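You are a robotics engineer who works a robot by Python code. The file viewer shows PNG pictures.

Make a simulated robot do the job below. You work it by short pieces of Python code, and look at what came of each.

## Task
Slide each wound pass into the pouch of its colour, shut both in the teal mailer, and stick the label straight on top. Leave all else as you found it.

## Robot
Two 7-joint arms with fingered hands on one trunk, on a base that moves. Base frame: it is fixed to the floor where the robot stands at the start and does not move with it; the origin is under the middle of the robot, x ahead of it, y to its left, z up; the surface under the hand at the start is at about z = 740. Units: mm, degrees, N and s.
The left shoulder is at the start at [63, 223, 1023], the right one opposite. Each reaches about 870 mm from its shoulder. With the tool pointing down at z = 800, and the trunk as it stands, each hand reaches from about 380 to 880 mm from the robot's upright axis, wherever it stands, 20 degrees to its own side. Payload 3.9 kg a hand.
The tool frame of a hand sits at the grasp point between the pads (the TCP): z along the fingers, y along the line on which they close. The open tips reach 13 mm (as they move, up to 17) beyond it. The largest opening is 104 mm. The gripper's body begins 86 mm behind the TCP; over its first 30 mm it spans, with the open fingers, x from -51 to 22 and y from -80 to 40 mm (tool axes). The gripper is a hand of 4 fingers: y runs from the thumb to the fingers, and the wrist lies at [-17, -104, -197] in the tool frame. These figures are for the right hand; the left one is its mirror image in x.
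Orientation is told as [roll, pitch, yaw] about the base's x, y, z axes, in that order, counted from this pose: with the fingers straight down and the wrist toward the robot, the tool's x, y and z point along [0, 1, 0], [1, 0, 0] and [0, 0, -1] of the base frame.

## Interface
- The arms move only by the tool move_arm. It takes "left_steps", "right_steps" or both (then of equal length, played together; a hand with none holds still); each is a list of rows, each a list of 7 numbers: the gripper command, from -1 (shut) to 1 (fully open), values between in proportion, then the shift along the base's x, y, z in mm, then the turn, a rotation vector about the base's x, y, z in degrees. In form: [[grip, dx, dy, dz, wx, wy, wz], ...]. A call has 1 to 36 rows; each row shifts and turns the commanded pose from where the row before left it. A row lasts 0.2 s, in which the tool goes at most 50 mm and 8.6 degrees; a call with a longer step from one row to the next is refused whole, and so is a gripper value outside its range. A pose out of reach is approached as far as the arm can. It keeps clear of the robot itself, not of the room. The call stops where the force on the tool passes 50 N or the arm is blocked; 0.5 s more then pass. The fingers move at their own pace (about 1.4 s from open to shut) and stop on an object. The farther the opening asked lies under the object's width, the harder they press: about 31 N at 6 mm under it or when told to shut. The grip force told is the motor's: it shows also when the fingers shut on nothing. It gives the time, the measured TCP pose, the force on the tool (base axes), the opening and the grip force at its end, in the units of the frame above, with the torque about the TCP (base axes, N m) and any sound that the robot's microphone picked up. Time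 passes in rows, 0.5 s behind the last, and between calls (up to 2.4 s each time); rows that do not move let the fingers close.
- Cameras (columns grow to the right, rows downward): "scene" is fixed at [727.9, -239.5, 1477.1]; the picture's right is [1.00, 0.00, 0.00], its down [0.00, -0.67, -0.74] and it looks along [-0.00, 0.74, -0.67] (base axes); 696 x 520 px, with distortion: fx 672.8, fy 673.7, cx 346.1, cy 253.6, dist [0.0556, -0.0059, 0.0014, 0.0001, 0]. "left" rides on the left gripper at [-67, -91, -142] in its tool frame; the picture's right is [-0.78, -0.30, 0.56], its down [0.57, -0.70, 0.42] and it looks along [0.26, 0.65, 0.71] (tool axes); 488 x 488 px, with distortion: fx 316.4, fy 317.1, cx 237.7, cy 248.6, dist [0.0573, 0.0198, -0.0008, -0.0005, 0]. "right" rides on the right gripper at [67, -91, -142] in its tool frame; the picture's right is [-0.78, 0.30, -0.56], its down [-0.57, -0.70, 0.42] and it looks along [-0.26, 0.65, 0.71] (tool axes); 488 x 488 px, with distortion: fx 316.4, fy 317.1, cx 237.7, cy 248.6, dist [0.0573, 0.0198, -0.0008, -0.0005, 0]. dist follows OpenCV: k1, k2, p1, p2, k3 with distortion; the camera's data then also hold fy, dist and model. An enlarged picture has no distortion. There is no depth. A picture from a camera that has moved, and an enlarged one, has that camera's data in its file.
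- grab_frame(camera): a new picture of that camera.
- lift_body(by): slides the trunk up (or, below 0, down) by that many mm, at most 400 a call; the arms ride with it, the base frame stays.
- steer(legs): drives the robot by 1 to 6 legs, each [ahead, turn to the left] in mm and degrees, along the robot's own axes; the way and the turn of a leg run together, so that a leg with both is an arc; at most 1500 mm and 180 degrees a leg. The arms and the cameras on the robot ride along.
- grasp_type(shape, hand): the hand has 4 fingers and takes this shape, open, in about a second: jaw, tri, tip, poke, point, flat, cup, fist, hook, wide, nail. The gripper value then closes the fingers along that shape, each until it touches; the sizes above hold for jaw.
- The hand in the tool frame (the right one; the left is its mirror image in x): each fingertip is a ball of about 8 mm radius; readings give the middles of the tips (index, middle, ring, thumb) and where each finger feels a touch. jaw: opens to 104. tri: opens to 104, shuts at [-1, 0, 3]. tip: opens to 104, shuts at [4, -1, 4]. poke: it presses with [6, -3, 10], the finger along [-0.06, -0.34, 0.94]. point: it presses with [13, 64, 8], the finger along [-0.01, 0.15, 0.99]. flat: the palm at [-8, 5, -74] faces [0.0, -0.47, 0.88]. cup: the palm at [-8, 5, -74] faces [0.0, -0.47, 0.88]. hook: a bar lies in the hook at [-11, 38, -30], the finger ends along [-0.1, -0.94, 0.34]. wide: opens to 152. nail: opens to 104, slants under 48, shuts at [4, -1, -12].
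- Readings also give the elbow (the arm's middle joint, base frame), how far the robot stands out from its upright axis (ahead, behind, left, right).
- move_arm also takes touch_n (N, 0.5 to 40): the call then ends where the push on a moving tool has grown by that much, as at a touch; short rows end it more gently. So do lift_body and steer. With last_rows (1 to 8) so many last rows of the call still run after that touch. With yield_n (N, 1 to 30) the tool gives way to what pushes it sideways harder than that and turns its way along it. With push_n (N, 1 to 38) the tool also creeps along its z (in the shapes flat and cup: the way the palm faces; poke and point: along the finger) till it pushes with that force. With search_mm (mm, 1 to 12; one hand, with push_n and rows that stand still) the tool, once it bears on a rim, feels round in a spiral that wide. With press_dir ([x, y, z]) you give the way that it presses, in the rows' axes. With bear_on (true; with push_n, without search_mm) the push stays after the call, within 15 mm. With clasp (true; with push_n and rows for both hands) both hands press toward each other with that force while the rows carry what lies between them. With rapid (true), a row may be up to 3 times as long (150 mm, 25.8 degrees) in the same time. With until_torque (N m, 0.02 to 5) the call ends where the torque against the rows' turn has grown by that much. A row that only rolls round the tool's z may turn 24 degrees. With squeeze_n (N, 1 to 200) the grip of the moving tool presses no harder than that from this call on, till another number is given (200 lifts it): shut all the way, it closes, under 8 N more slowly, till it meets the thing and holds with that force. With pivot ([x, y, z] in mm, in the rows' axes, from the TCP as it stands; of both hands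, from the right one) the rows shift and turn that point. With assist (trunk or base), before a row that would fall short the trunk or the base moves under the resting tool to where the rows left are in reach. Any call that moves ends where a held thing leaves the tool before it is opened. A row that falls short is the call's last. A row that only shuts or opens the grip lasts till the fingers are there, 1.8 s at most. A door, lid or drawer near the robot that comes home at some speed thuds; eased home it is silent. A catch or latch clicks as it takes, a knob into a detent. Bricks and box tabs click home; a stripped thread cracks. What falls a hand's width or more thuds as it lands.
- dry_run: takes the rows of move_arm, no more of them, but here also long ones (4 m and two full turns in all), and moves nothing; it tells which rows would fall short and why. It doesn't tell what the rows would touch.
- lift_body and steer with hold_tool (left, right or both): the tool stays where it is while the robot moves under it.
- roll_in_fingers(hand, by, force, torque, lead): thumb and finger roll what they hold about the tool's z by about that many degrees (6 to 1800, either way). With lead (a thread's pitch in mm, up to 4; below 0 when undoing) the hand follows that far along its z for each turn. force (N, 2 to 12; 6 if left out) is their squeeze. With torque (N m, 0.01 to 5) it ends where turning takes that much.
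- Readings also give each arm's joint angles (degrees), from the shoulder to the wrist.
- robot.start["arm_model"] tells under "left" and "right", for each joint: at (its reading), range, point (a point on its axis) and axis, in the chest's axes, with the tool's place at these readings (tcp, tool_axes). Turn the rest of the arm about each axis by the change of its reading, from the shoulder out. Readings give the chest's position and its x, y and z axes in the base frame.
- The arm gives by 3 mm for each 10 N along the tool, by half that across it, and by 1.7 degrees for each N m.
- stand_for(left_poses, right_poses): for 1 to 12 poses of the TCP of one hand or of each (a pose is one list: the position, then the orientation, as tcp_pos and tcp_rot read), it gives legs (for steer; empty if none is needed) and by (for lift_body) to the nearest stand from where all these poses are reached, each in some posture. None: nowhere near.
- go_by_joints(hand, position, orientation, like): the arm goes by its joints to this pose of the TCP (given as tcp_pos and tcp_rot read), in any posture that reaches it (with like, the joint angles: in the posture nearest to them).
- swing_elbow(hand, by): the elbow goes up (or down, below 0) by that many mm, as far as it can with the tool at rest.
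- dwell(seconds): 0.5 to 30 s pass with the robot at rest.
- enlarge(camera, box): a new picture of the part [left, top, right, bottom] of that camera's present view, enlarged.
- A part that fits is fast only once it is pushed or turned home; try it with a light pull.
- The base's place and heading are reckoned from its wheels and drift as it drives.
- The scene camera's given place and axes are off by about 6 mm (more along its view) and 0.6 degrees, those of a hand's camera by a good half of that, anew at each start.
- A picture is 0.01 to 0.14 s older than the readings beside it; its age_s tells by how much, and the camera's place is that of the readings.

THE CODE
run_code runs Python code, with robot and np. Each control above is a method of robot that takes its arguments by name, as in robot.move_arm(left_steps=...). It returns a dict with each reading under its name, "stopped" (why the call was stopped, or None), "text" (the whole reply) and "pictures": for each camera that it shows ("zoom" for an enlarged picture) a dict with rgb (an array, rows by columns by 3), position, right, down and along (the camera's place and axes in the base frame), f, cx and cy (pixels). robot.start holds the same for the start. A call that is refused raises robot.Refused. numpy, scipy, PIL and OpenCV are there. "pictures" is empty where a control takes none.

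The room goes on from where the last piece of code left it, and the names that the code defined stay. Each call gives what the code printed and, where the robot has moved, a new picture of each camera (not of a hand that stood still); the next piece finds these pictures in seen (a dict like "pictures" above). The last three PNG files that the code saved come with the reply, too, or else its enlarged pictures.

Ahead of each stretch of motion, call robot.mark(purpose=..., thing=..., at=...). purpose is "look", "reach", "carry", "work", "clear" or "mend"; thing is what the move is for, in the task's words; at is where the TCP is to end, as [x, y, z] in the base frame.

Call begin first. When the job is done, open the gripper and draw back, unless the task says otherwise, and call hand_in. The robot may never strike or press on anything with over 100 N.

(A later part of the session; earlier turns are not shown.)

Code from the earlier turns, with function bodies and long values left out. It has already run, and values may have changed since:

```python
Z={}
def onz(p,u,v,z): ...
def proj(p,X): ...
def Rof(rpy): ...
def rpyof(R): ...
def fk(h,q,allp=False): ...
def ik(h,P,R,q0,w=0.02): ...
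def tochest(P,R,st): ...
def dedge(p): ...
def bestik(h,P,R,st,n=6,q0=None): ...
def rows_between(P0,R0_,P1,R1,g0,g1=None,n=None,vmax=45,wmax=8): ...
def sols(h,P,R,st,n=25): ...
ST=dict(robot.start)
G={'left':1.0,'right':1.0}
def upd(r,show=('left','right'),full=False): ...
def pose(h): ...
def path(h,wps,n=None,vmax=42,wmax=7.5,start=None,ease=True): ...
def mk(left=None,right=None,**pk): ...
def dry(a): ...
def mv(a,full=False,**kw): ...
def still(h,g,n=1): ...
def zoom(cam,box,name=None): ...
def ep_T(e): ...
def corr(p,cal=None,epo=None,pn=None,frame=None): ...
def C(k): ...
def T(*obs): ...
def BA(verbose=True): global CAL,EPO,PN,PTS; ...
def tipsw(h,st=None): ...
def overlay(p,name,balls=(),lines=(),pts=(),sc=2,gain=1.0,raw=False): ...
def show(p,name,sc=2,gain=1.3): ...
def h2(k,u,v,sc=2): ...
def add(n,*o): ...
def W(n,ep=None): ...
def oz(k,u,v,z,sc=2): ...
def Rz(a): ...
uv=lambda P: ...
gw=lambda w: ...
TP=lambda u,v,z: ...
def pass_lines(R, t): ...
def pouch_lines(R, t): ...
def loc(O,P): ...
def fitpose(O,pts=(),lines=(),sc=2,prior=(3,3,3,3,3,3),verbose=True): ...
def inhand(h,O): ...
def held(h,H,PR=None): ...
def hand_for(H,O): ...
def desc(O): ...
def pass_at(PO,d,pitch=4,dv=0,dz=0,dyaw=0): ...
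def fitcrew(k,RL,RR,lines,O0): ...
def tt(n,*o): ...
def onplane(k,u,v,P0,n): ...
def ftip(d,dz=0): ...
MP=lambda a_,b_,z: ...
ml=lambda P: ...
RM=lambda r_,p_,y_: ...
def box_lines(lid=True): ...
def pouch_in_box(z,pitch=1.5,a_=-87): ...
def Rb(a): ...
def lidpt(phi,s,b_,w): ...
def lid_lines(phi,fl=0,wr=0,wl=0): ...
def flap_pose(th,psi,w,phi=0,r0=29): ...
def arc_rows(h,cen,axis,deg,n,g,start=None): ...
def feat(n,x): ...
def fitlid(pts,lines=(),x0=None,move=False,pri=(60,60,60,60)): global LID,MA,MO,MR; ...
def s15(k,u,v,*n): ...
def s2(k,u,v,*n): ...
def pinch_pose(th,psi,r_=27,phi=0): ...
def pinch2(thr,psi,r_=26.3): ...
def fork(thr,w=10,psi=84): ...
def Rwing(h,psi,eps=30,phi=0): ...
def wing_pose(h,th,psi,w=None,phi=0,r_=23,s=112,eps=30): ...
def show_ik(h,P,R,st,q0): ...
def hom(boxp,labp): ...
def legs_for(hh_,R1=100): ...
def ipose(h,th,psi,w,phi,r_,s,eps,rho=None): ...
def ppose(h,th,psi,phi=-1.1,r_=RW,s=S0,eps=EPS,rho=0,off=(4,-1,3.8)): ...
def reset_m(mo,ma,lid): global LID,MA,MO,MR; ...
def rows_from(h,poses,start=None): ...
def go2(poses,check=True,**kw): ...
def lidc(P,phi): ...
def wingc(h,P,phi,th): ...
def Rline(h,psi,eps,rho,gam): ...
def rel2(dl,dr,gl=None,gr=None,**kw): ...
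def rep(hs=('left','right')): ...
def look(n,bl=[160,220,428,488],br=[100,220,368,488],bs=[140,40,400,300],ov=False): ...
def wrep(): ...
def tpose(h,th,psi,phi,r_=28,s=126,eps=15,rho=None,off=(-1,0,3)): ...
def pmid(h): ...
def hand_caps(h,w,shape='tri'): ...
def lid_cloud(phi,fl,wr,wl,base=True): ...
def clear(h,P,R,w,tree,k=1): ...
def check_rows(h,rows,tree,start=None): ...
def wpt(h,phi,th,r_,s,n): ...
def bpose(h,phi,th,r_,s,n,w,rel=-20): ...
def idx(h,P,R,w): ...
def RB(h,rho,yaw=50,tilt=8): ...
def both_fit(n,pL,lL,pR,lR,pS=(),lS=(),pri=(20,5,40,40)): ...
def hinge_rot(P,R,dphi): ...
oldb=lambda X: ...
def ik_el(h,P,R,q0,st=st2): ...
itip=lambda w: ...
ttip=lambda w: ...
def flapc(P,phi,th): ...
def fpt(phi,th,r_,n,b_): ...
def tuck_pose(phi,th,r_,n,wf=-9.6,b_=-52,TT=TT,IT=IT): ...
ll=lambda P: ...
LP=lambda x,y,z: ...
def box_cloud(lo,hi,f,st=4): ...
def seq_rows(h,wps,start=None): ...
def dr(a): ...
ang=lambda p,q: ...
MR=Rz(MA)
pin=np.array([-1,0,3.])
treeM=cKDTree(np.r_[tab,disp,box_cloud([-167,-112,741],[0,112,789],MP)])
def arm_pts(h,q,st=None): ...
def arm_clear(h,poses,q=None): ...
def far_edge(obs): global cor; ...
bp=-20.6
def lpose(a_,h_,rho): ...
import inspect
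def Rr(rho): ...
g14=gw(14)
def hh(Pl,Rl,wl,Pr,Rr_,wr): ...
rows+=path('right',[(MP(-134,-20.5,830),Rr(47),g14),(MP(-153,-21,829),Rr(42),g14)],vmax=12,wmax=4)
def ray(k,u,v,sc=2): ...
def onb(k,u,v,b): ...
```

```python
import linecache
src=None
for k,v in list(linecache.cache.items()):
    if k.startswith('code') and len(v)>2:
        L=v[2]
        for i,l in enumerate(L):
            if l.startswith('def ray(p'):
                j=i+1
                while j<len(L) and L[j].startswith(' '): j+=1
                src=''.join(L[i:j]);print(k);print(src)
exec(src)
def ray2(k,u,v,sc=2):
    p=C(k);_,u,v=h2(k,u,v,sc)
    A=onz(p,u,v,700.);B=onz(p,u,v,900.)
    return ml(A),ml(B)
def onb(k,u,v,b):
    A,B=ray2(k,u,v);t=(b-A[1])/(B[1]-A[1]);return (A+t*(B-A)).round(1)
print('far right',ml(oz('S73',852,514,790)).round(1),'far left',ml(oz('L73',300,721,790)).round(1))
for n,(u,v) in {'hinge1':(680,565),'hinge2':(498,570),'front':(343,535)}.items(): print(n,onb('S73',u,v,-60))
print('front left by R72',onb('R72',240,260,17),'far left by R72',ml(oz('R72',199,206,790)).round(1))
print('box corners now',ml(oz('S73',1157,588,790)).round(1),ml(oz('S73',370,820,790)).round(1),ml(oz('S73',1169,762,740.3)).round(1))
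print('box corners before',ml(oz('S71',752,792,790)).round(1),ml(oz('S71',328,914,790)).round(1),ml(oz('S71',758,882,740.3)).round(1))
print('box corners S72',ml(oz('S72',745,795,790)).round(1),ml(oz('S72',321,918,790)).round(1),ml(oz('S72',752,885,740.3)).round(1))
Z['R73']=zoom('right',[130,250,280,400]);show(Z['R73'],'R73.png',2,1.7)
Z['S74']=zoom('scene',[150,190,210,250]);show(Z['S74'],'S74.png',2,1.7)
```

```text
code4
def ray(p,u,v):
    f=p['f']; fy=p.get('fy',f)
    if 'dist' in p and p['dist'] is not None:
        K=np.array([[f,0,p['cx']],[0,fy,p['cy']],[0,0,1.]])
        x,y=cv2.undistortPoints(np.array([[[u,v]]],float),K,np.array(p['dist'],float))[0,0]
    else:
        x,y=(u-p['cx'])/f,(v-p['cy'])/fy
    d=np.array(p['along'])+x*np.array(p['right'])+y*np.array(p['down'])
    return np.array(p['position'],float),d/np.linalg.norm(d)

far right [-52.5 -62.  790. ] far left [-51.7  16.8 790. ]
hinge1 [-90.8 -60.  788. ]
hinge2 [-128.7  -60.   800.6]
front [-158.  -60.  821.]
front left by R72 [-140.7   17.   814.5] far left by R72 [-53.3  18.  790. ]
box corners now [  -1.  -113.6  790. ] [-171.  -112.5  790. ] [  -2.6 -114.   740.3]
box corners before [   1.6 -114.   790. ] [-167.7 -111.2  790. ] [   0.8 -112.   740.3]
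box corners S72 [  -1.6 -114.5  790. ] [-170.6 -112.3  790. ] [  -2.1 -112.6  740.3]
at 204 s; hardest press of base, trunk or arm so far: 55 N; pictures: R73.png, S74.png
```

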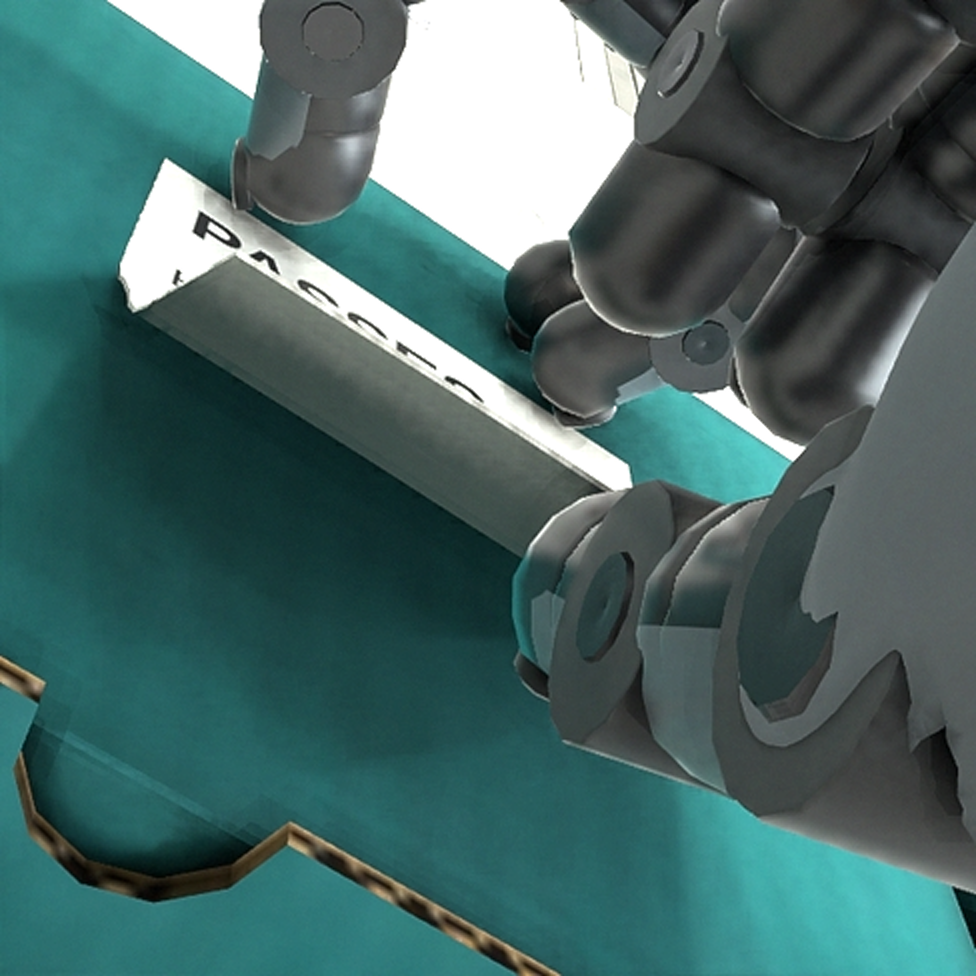

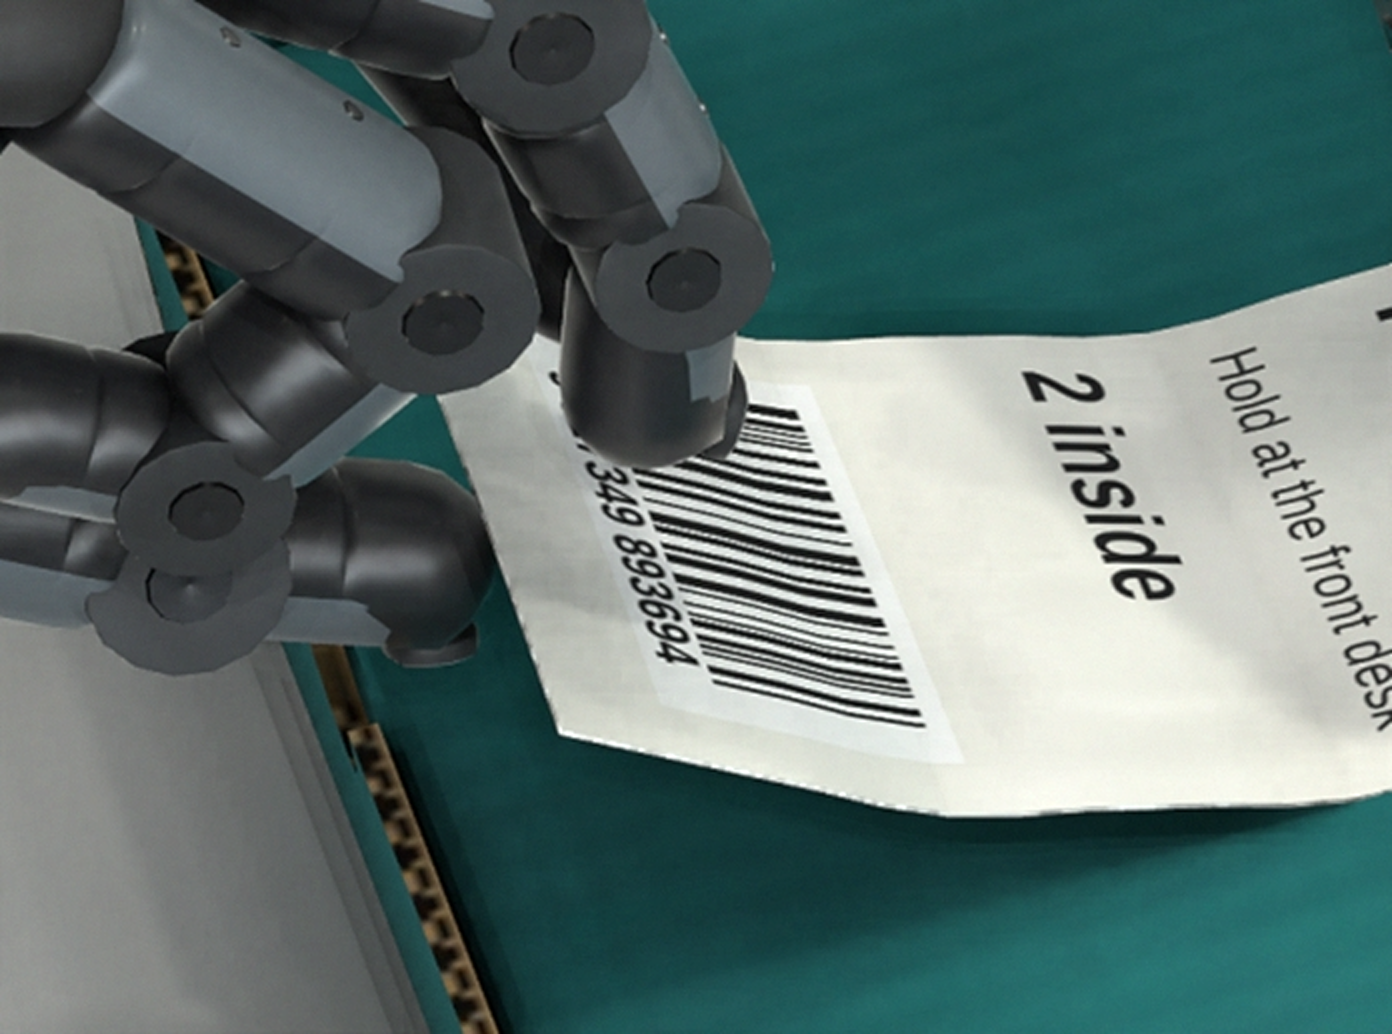

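```python
def plane(k,p1,p2):
    A,B=ray2(k,*p1);A2,B2=ray2(k,*p2)
    n=np.cross(B-A,B2-A2);n/=np.linalg.norm(n);return n,n@A
def line2(pl1,pl2,bs):
    for b in bs:
        M=np.array([pl1[0],pl2[0],[0,1,0]]);print(np.linalg.solve(M,[pl1[1],pl2[1],b]).round(1),end=' ')
    print()
line2(plane('R73',(234,253),(590,492)),plane('S74',(440,397),(560,735)),[17,-21,-60])
line2(plane('L73',(912,80),(975,160)),plane('S74',(440,397),(560,735)),[17,-21,-60])
print(onb('R73',234,253,17),onb('R73',234,253,15),onb('R73',234,253,13))
print('hinge2 left',onb('R73',133,310,17),onb('R73',133,310,15),'hinge1',onb('R73',119,270,17))
print([ml(x).round(1) for x in tipsw('right')])
print({k:ST[k] for k in ST if 'touch' in k or 'force' in k})
print(ml(C('R73')['position']))
Z['L74']=zoom('left',[338,130,488,280]);show(Z['L74'],'L74.png',2,1.5)
for k in ['L66','L68','R66','R68']:
    if k in Z: print(k)
show(Z['R68'],'R68.png',1.5,1.5);show(Z['S66'],'S66.png',1,1.5)
```

```text
[-156.1   17.   819.6] [-157.1  -21.   819.3] [-158.1  -60.   819. ] 
[-156.2   17.   821.6] [-157.2  -21.   821.1] [-158.2  -60.   820.5] 
[-139.8   17.   814. ] [-127.1   15.   809.7] [-114.5   13.   805.4]
hinge2 left [-110.3   17.   793.2] [-95.4  15.  787.4] hinge1 [-80.   17.  784.4]
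[array([-142.1,  -14.2,  836.8]), array([-140.5,  -32.3,  836.4]), array([-195.8,  -51.7,  865.3]), array([-164.4,  -20.8,  816.5])]
{'left_force': [0.6, -0.8, 6.1], 'left_grip_force': 0.0, 'right_force': [0.0, -0.9, 0.5], 'right_grip_force': 0.0, 'left_touch': [[-12.0, 22.8, 11.9], [16.4, 19.9, 11.9], None, [-2.7, -27.7, 12.6]], 'right_touch': [[7.2, 0.0, 3.0], [-11.7, -0.1, 3.3], None, [0.0, -1.0, 2.7]], 'left_mean force': [0.41, 0.42, 5.28], 'right_mean force': [0.61, 0.4, -0.61]}
[-312.4   44.2  873.1]
L66
L68
R66
R68
at 204 s; hardest press of base, trunk or arm so far: 55 N; pictures: L74.png, R68.png, S66.png
```

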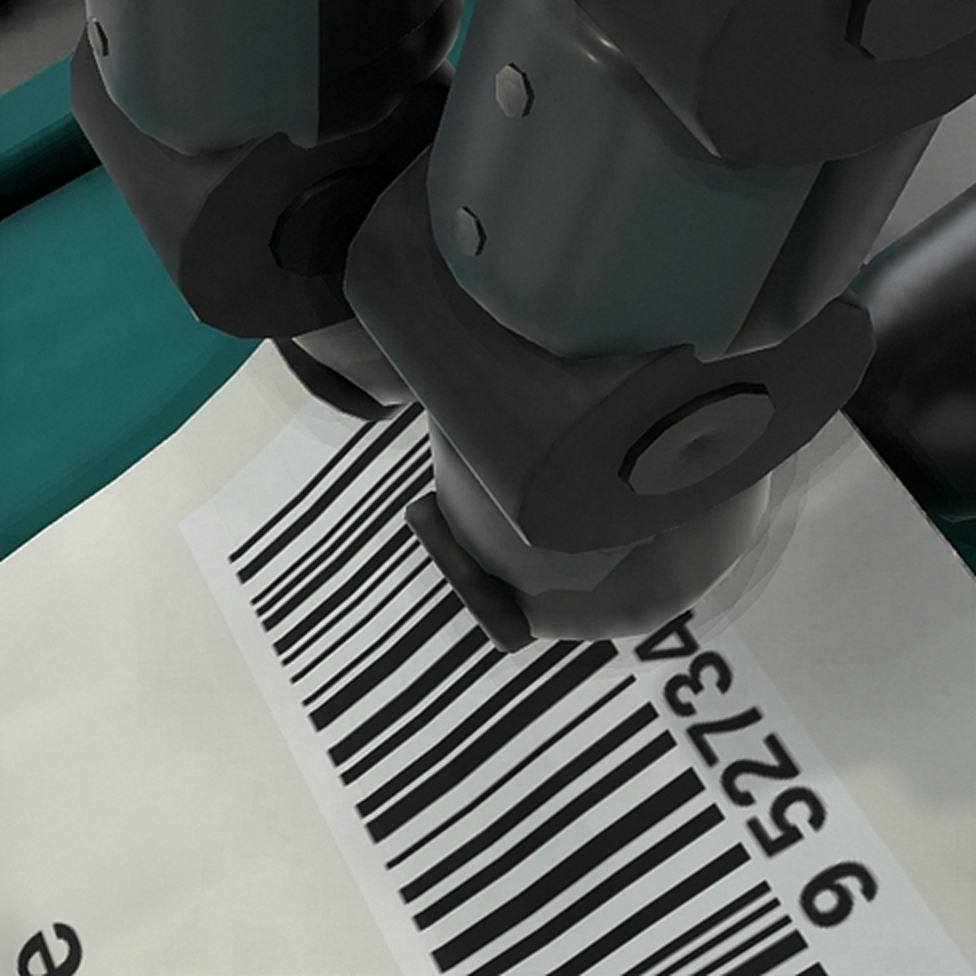

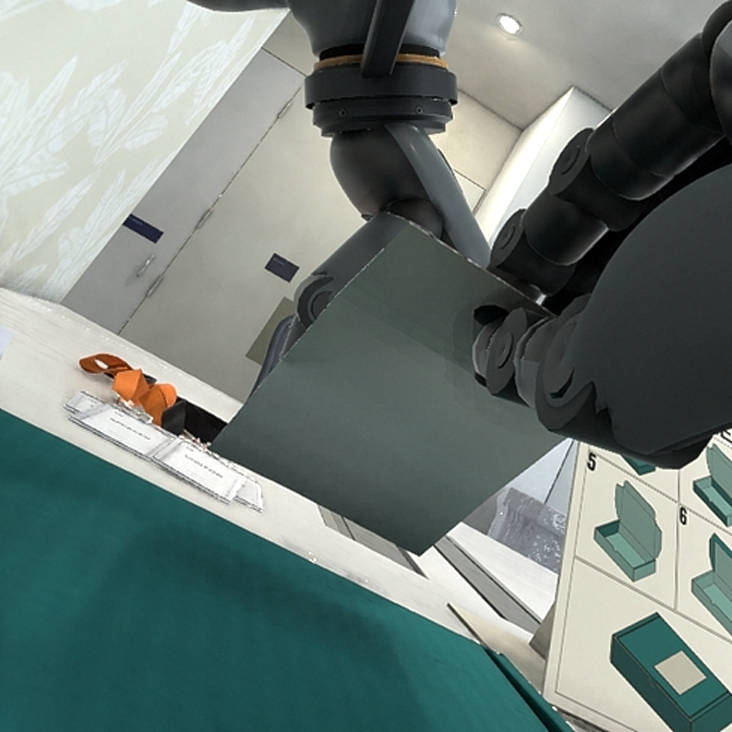

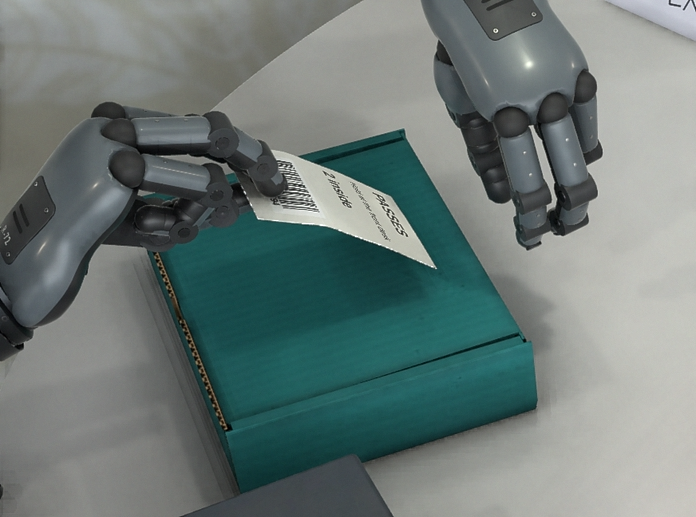

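```python
robot.mark(purpose='mend',thing='label',at=MP(-144.5,-21,826).round().tolist())
r=rel2(None,[[5,0,-1],[4.5,0,-2]])
print([l for l in r['text'].split('\n') if 'touch' in l or 'pressing' in l or 'sound' in l])
look(75,bl=[188,170,488,470],br=[130,250,280,400],bs=[150,170,270,270])
```

```text
t 204.6 stopped: None
   right_tcp_pos: [442.9, 591.8, 827.0]
   right_tcp_rot: [0.0, -42.0, 24.2]
   right_force: [0.5, 0.1, -0.3]
   right_wrist_torque: [0.0, 0.0, -0.01]
   right_width: 15.9
   right_grip_force: 0.1
   right_fingertips: [[7.0, 14.1, 3.0], [-11.1, 15.0, 4.3], [-30.3, -6.8, -54.2], [0.5, -16.1, 3.1]]
   right_joint angles: [18.6, 19.8, -70.5, 107.2, -54.0, -73.8, 83.2]
   right_elbow: [276.6, 149.5, 853.4]
   right joints allow a turn about the tool's z of: [50.0, -230.0]
   robot x, y, heading: [12.6, 364.1, 19.9]
   chest position: [10.4, 362.7, 1113.4]
   hardest press of base, trunk or arm so far: 55 N
   stops so far: 1
right TCP [-143.9  -20.5  827. ] F [ 0.5 -0.1 -0.3] tips [array([-131.4,  -13.5,  834.2]), array([-153.8,  -20. ,  813.9])] elbow [-476. -356.  853.]
['left_still pressing with: 7', 'left_touch: [[-12.2, 23.7, 13.0], [15.8, 20.1, 12.7], -, [-2.3, -26.2, 13.0]]']
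at 205 s; hardest press of base, trunk or arm so far: 55 N; pictures: scene, right, L75.png, R75.png, S75.png
```

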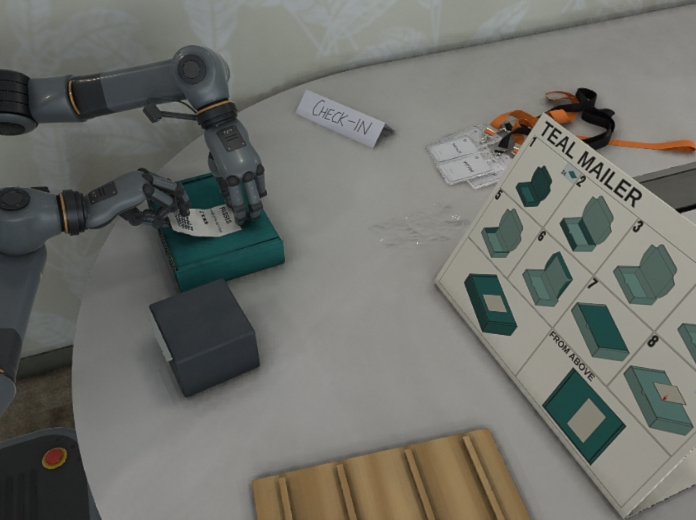

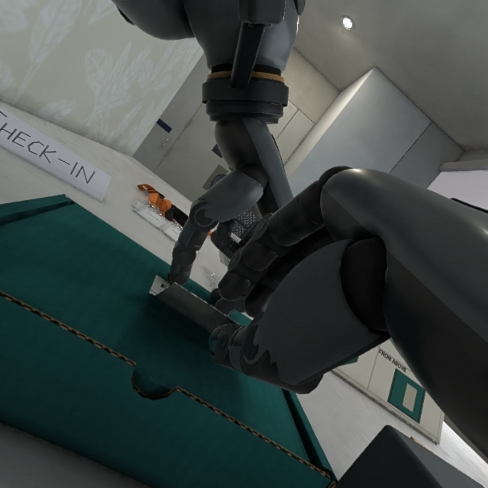

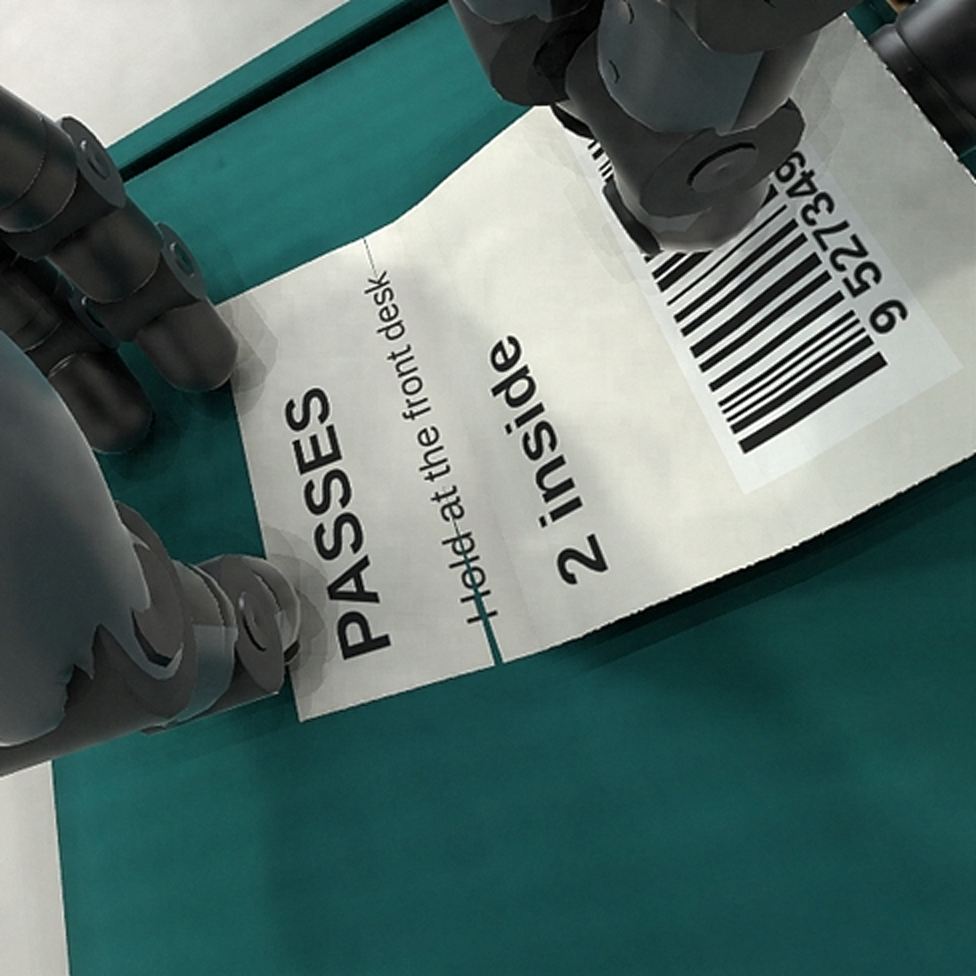

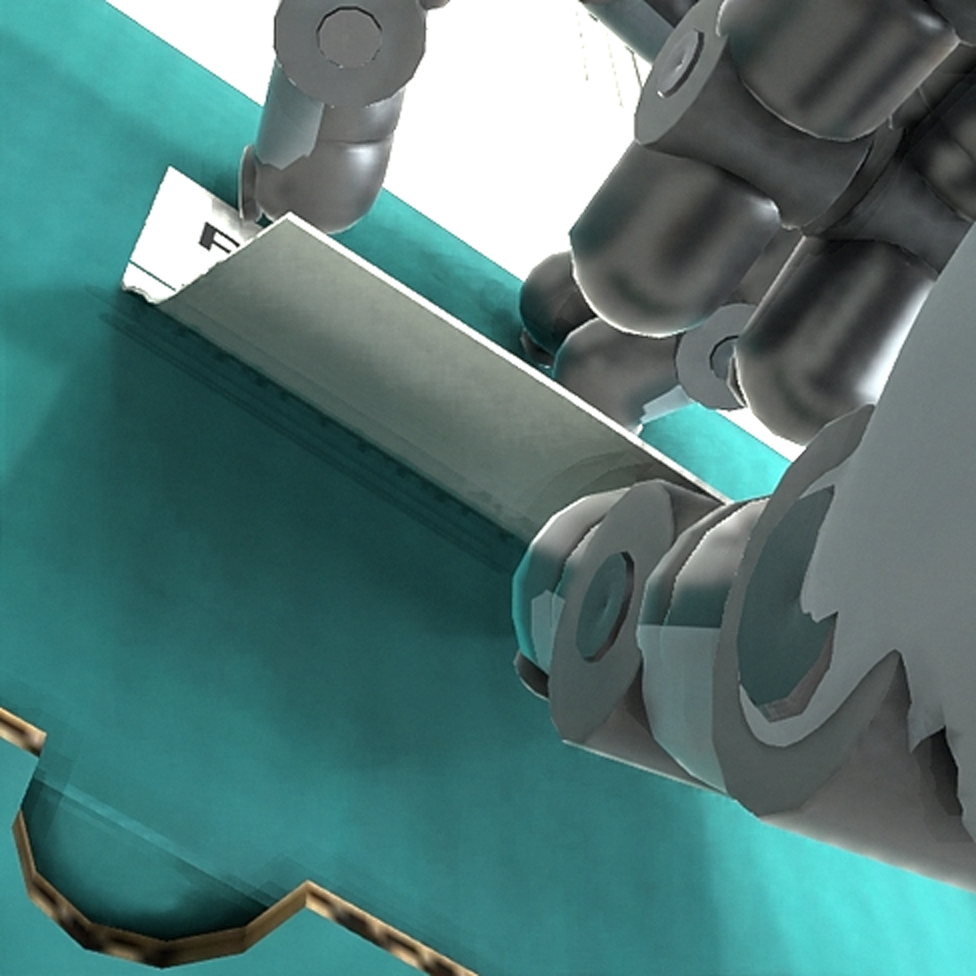

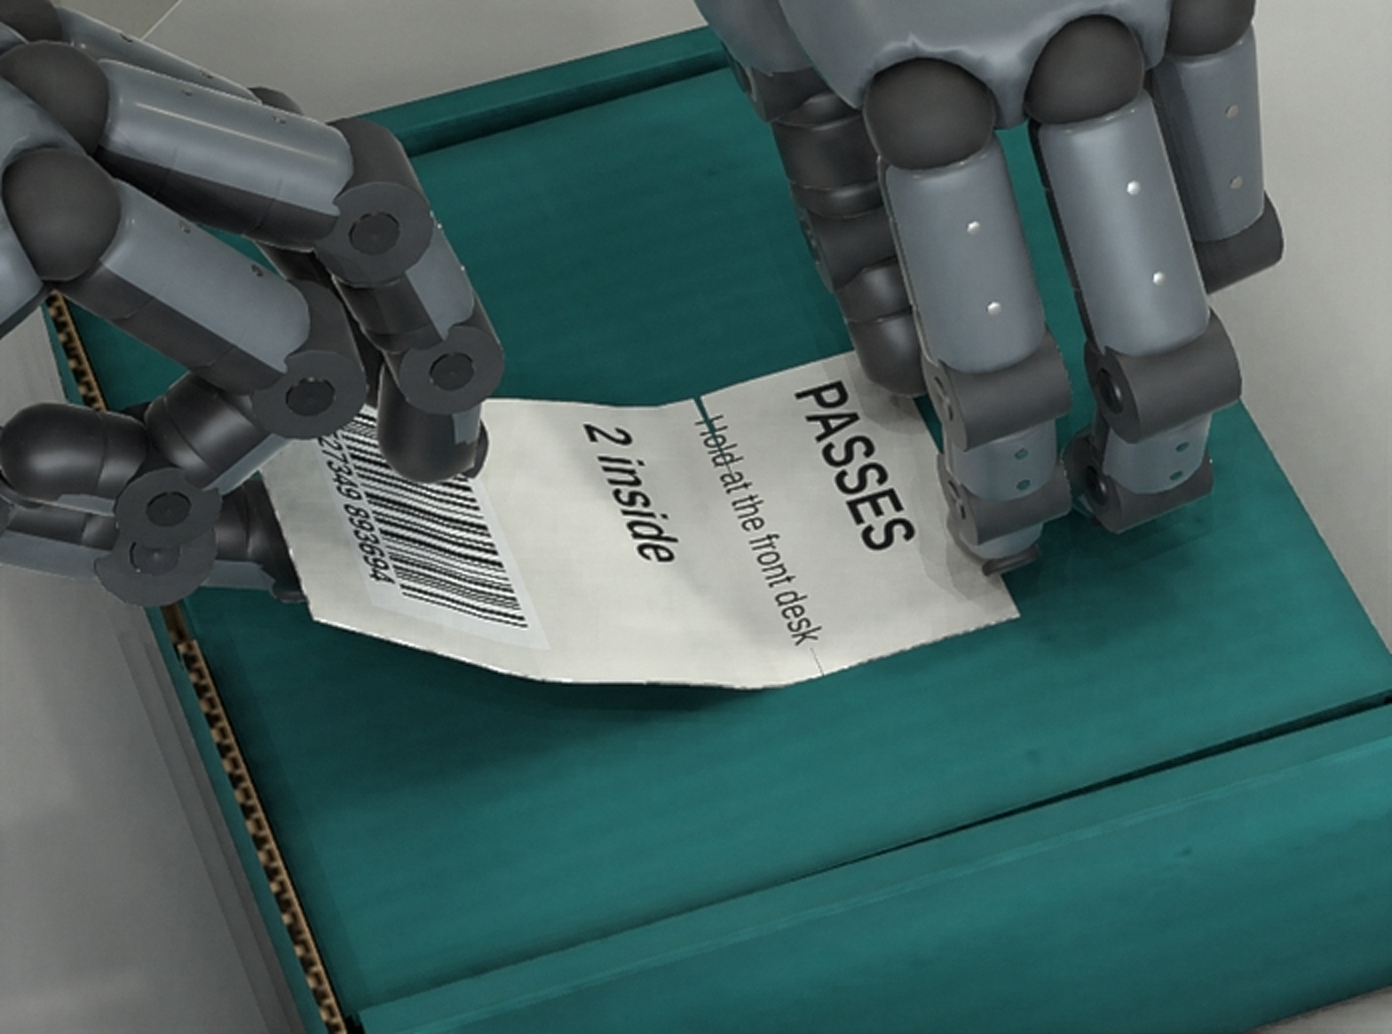

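```python
ks=sorted([k for k in linecache.cache if k.startswith('code') and k[4:].isdigit()],key=lambda s:int(s[4:]))
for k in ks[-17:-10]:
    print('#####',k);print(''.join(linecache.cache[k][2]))
print('front',onb('S75',313,618,-60),'hinge2',onb('S75',535,680,-60),'hinge1',onb('S75',770,688,-60),'far',onb('S75',1018,616,-60))
print(pin,bp)
```

```text
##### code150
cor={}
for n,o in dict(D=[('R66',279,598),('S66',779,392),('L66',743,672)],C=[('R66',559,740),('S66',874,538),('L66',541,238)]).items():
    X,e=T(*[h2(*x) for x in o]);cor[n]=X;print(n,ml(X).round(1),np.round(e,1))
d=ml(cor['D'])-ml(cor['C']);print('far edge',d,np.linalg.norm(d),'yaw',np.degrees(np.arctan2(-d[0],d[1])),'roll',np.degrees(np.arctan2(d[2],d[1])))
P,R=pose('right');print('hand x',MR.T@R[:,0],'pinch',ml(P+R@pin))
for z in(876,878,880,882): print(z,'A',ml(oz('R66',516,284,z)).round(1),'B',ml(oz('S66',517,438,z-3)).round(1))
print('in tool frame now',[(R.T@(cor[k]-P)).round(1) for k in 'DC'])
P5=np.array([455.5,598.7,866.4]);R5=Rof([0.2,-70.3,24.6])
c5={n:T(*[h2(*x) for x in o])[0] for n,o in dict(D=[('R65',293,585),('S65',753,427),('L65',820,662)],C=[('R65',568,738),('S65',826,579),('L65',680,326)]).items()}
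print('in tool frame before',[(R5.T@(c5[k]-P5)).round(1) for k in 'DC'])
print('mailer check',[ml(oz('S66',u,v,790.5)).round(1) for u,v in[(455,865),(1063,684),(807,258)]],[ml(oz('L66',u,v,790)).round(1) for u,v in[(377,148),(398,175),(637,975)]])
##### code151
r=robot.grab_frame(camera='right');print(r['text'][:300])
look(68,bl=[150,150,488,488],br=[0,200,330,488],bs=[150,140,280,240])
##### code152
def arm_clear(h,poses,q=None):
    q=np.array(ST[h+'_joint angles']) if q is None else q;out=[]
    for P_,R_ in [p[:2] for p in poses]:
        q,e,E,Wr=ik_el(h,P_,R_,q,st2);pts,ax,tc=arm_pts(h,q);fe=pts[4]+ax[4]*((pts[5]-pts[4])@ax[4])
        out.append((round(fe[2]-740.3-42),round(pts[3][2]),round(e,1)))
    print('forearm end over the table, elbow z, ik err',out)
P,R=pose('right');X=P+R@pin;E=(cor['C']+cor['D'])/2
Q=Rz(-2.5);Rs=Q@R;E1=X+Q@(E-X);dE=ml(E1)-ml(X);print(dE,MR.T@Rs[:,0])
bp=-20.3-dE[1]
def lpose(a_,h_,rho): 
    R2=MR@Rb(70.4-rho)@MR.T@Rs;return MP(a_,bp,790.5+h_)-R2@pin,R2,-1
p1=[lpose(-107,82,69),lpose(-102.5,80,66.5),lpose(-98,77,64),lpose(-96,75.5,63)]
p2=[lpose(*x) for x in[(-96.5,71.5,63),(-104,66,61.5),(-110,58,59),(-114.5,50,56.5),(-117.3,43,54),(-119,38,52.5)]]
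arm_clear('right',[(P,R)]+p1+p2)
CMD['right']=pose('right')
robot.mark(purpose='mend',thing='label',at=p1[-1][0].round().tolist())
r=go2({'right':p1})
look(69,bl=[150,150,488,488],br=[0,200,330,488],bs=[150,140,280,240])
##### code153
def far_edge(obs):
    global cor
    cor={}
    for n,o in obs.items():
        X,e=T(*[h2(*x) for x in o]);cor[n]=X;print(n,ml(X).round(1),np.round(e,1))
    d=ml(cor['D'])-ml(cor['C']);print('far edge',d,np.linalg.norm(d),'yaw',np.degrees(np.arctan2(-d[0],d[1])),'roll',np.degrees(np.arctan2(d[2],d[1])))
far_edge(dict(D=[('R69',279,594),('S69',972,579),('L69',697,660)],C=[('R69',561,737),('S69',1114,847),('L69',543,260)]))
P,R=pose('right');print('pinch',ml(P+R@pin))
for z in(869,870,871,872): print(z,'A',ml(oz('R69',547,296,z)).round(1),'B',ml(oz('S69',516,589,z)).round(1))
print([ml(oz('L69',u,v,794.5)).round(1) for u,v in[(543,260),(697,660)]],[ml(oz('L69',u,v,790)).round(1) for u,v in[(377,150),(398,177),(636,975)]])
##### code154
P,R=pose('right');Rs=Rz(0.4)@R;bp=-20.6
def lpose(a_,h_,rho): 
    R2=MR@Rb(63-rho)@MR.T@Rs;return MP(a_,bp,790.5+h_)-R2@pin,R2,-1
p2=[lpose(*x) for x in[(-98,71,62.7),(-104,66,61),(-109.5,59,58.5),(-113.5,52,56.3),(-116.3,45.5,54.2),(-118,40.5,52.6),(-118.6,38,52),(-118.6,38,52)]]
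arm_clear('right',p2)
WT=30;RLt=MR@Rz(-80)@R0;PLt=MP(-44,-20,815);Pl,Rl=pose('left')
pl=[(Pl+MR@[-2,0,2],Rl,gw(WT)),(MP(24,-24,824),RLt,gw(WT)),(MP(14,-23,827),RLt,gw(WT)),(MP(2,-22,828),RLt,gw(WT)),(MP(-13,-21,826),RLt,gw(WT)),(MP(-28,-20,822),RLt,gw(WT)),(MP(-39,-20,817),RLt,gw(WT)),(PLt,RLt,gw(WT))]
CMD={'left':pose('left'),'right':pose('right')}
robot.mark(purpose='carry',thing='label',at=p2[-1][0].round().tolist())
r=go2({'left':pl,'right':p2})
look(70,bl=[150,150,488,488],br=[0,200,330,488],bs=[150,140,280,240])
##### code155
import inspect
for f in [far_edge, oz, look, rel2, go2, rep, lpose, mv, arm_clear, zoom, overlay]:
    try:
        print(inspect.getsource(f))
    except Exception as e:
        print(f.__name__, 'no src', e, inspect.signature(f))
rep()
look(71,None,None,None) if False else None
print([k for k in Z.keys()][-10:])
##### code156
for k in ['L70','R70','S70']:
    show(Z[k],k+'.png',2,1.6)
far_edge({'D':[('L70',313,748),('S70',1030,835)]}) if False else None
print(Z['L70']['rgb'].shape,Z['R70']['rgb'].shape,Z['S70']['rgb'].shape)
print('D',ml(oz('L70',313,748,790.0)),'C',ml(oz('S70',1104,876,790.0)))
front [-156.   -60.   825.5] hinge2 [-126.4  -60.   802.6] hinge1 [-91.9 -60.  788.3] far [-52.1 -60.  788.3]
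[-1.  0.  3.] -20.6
at 205 s; hardest press of base, trunk or arm so far: 55 N; pictures: none, as the robot has not moved
```

```python
robot.mark(purpose='mend',thing='label',at=MP(-134,-21,850).round().tolist())
r=mv({'right_steps':[[-1,0,0,0,0,0,0]]},squeeze_n=8)
print([l for l in r['text'].split('\n') if 'touch' in l or 'pressing' in l or 'sound' in l])
P,R=pose('right');print('pinch',ml(P+R@pin).round(1))
look(76,bl=[188,170,488,470],br=[130,250,280,400],bs=[150,170,270,270])
```

```text
t 205.8 stopped: None
   right_tcp_pos: [442.4, 591.8, 826.6]
   right_tcp_rot: [-0.1, -42.0, 24.3]
   right_force: [0.5, -0.4, 0.5]
   right_mean force: [0.07, -0.11, 0.13]
   right_wrist_torque: [0.01, -0.03, 0.0]
   right_width: 0.1
   right_grip_force: 7.7
   right_fingertips: [[7.2, 6.0, 4.5], [-10.9, 4.9, 3.7], [-30.1, -6.7, -54.7], [-0.3, -9.0, 3.4]]
   right_touch: [[7.0, 0.2, 3.7], [-11.1, -1.7, 4.3], -, [0.3, -0.9, 3.2]]
   right_joint angles: [18.6, 19.8, -70.5, 107.2, -54.0, -73.8, 83.3]
   right_elbow: [275.8, 150.7, 850.3]
   right joints allow a turn about the tool's z of: [50.0, -230.0]
   robot x, y, heading: [12.6, 364.1, 19.9]
   chest position: [10.6, 362.8, 1113.4]
   hardest press of base, trunk or arm so far: 55 N
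   stops so far: 1
['left_still pressing with: 7', 'left_touch: [-, [16.4, 20.2, 13.1], -, [-4.2, -27.6, 13.0]]', 'right_touch: [[7.0, 0.2, 3.7], [-11.1, -1.7, 4.3], -, [0.3, -0.9, 3.2]]']
pinch [-142.4  -21.3  824.4]
at 206 s; hardest press of base, trunk or arm so far: 55 N; pictures: scene, right, L76.png, R76.png, S76.png
```

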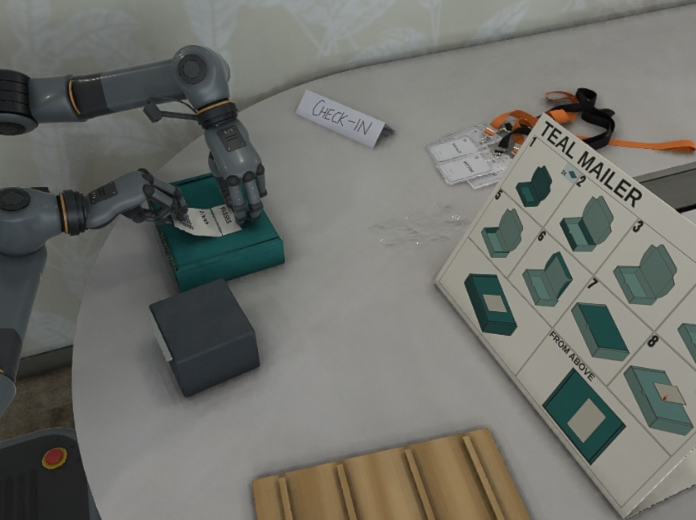

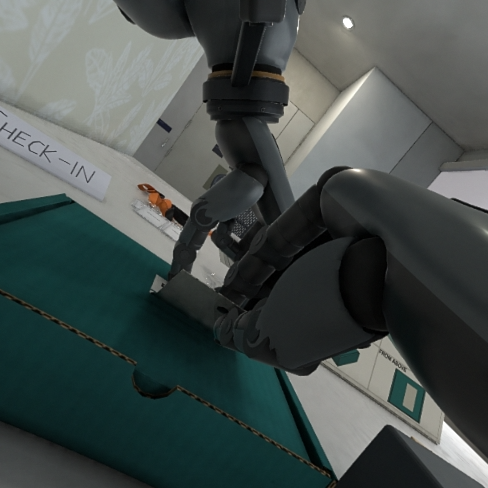

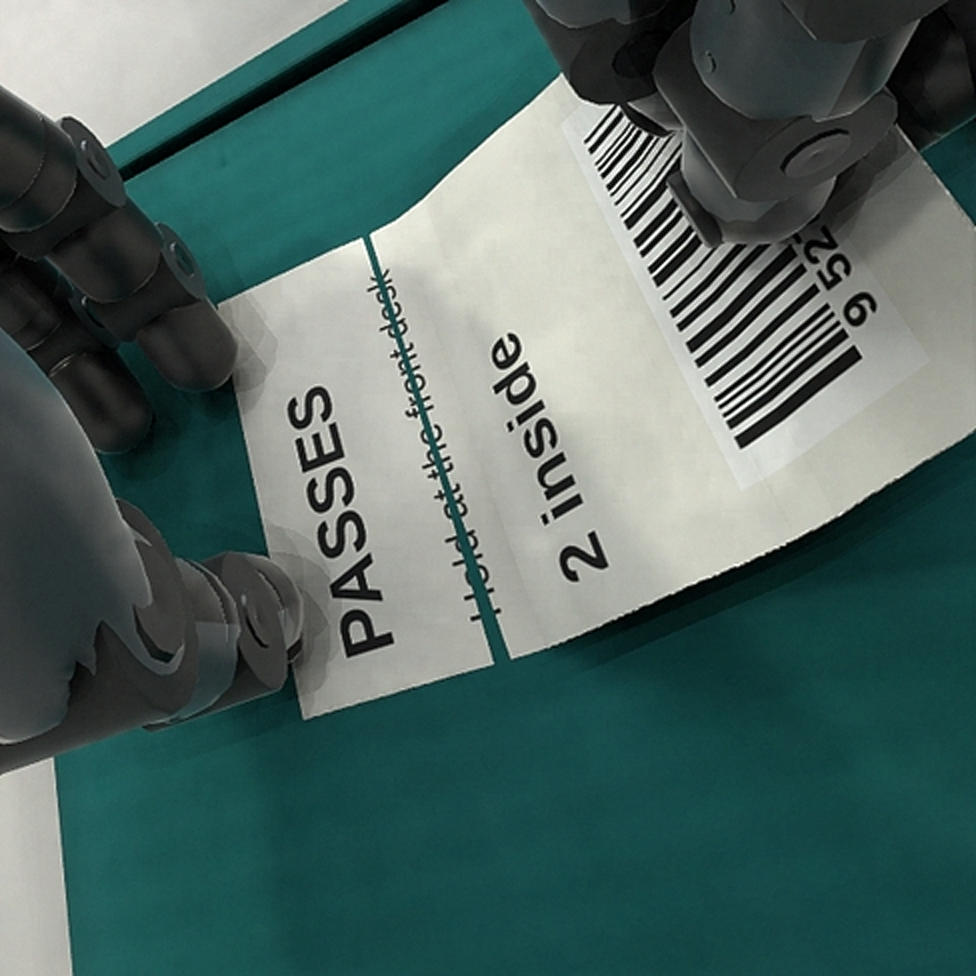

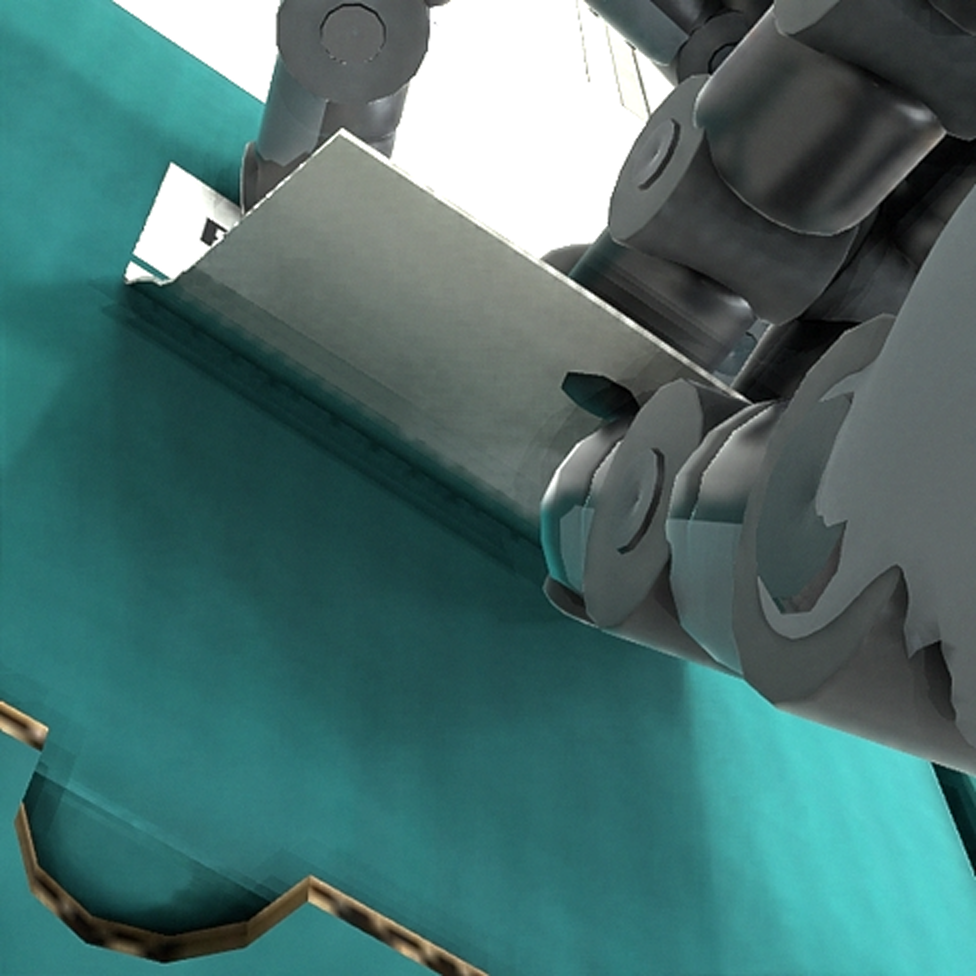

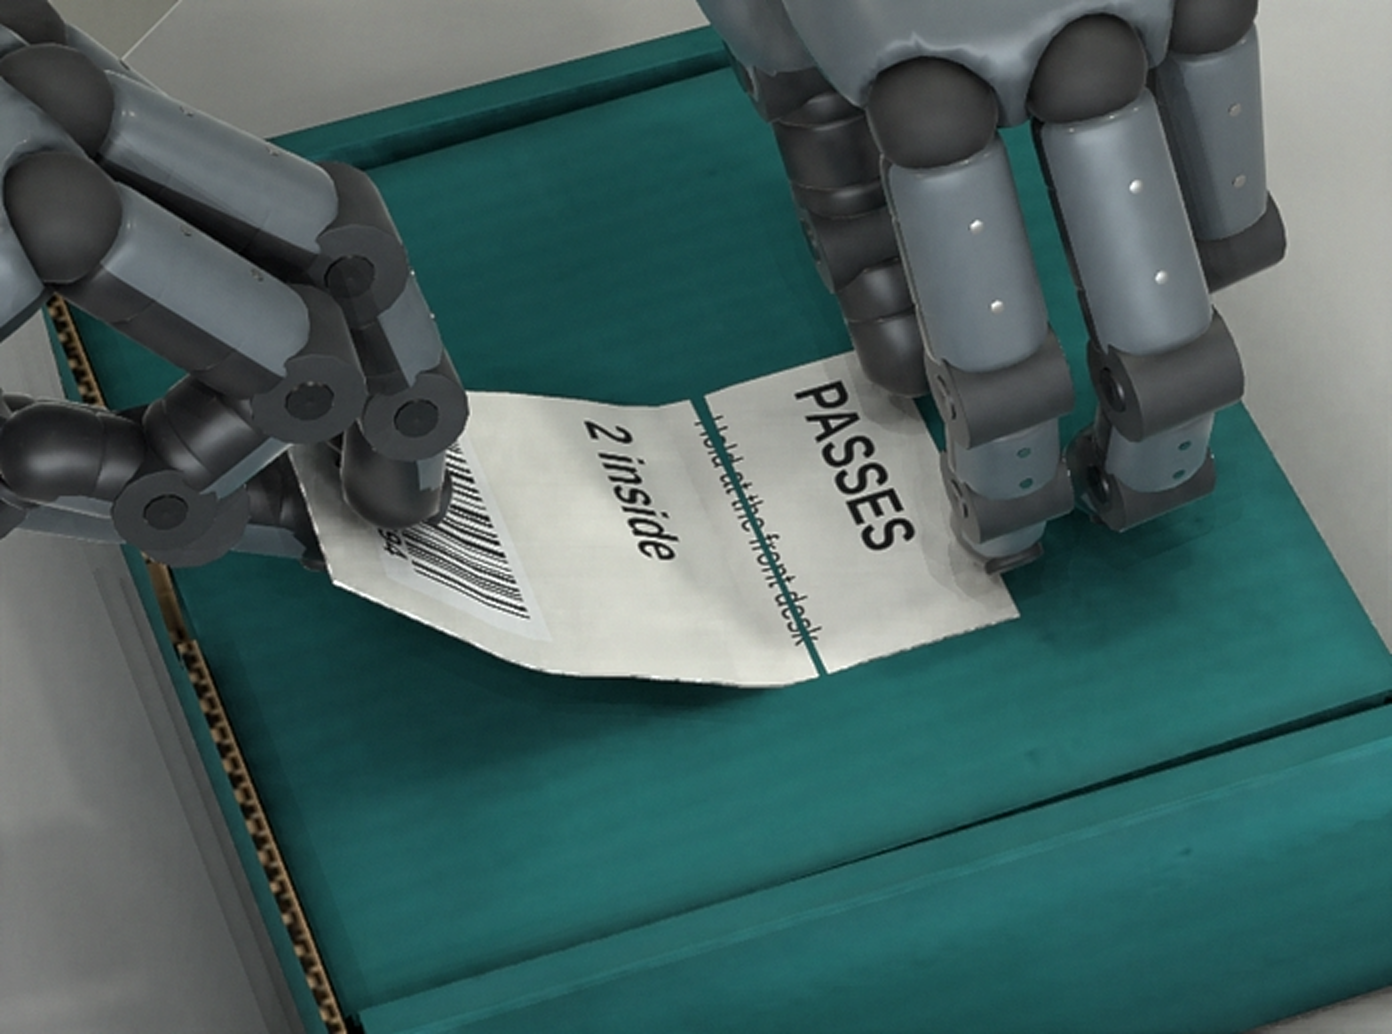

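```python
P,R=pose('right');Rs=R.copy();bp=ml(P+R@pin)[1]
def lpose(a_,h_,rho): 
    R2=MR@Rb(42-rho)@MR.T@Rs;return MP(a_,bp,790.5+h_)-R2@pin,R2,-1
p1=[lpose(*x) for x in[(-140.5,38,44),(-138.5,42,46),(-136.7,45.5,48),(-135,49,50),(-133.5,52.5,52),(-132,56,54),(-131,59,55.5)]]
arm_clear('right',p1)
CMD={'left':pose('left'),'right':pose('right')}
r=go2({'right':p1},touch_n=2.5)
print([l for l in r['text'].split('\n') if 'touch' in l or 'pressing' in l or 'sound' in l or 'left_force' in l])
P,R=pose('right');print('pinch',ml(P+R@pin).round(1))
look(77,bl=[188,170,488,470],br=[100,230,300,430],bs=[150,170,270,270])
```

```text
forearm end over the table, elbow z, ik err [(57, 851, np.float64(0.0)), (53, 853, np.float64(0.0)), (48, 854, np.float64(0.0)), (44, 855, np.float64(0.0)), (40, 856, np.float64(0.0)), (36, 857, np.float64(0.0)), (33, 858, np.float64(0.0))]
DRY [7] every row is in reach
right fingertips at the last pose, as now bent (base frame): [[457.0, 606.0, 854.0], [463.0, 589.0, 853.0], [420.0, 549.0, 877.0], [451.0, 595.0, 842.0]]
t 207.0 stopped: stopped in row 3 (right hand): the force on the tool changed by as much as was asked; the commanded pose now lies on the row's line, as far along as the tool got
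   right_tcp_pos: [445.3, 592.8, 831.2]
   right_tcp_rot: [-0.1, -45.2, 24.4]
   right_force: [0.8, 0.4, -0.9]
   right_wrist_torque: [0.01, 0.0, -0.03]
   right_width: 0.1
   right_grip_force: 8.5
   right_fingertips: [[6.9, 5.5, 3.8], [-10.9, 4.9, 3.7], [-30.3, -5.2, -62.9], [0.1, -7.2, 2.2]]
   right_touch: [[7.6, -1.3, 3.3], [-11.0, -1.5, 3.3], -, [-1.0, -1.6, 3.5]]
   right_joint angles: [18.9, 20.2, -70.9, 106.0, -57.4, -73.1, 85.7]
   right_elbow: [277.3, 148.7, 851.0]
   right joints allow a turn about the tool's z of: [50.0, -210.0]
   robot x, y, heading: [12.6, 364.1, 19.9]
   chest position: [10.6, 362.8, 1113.4]
   hardest press of base, trunk or arm so far: 55 N
   stops so far: 1
   stopped in row 3 (right hand): the force on the tool changed by as much as was asked; the commanded pose now lies on the row's line, as far along as the tool got
right err [ -7.8  -0.3 -20. ] F [ 0.9  0.  -0.9] tips [array([-134.8,  -13.6,  832.4]), array([-144.8,  -20.5,  824.5])] elbow [-476. -357.  851.]
['left_force: [1.4, -1.2, 7.3]', 'left_still pressing with: 7', 'left_touch: [-, [15.9, 20.2, 13.6], -, [-3.6, -27.3, 13.8]]', 'right_touch: [[7.6, -1.3, 3.3], [-11.0, -1.5, 3.3], -, [-1.0, -1.6, 3.5]]']
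pinch [-139.2  -21.6  829.1]
at 207 s; hardest press of base, trunk or arm so far: 55 N; pictures: scene, right, L77.png, R77.png, S77.png
```

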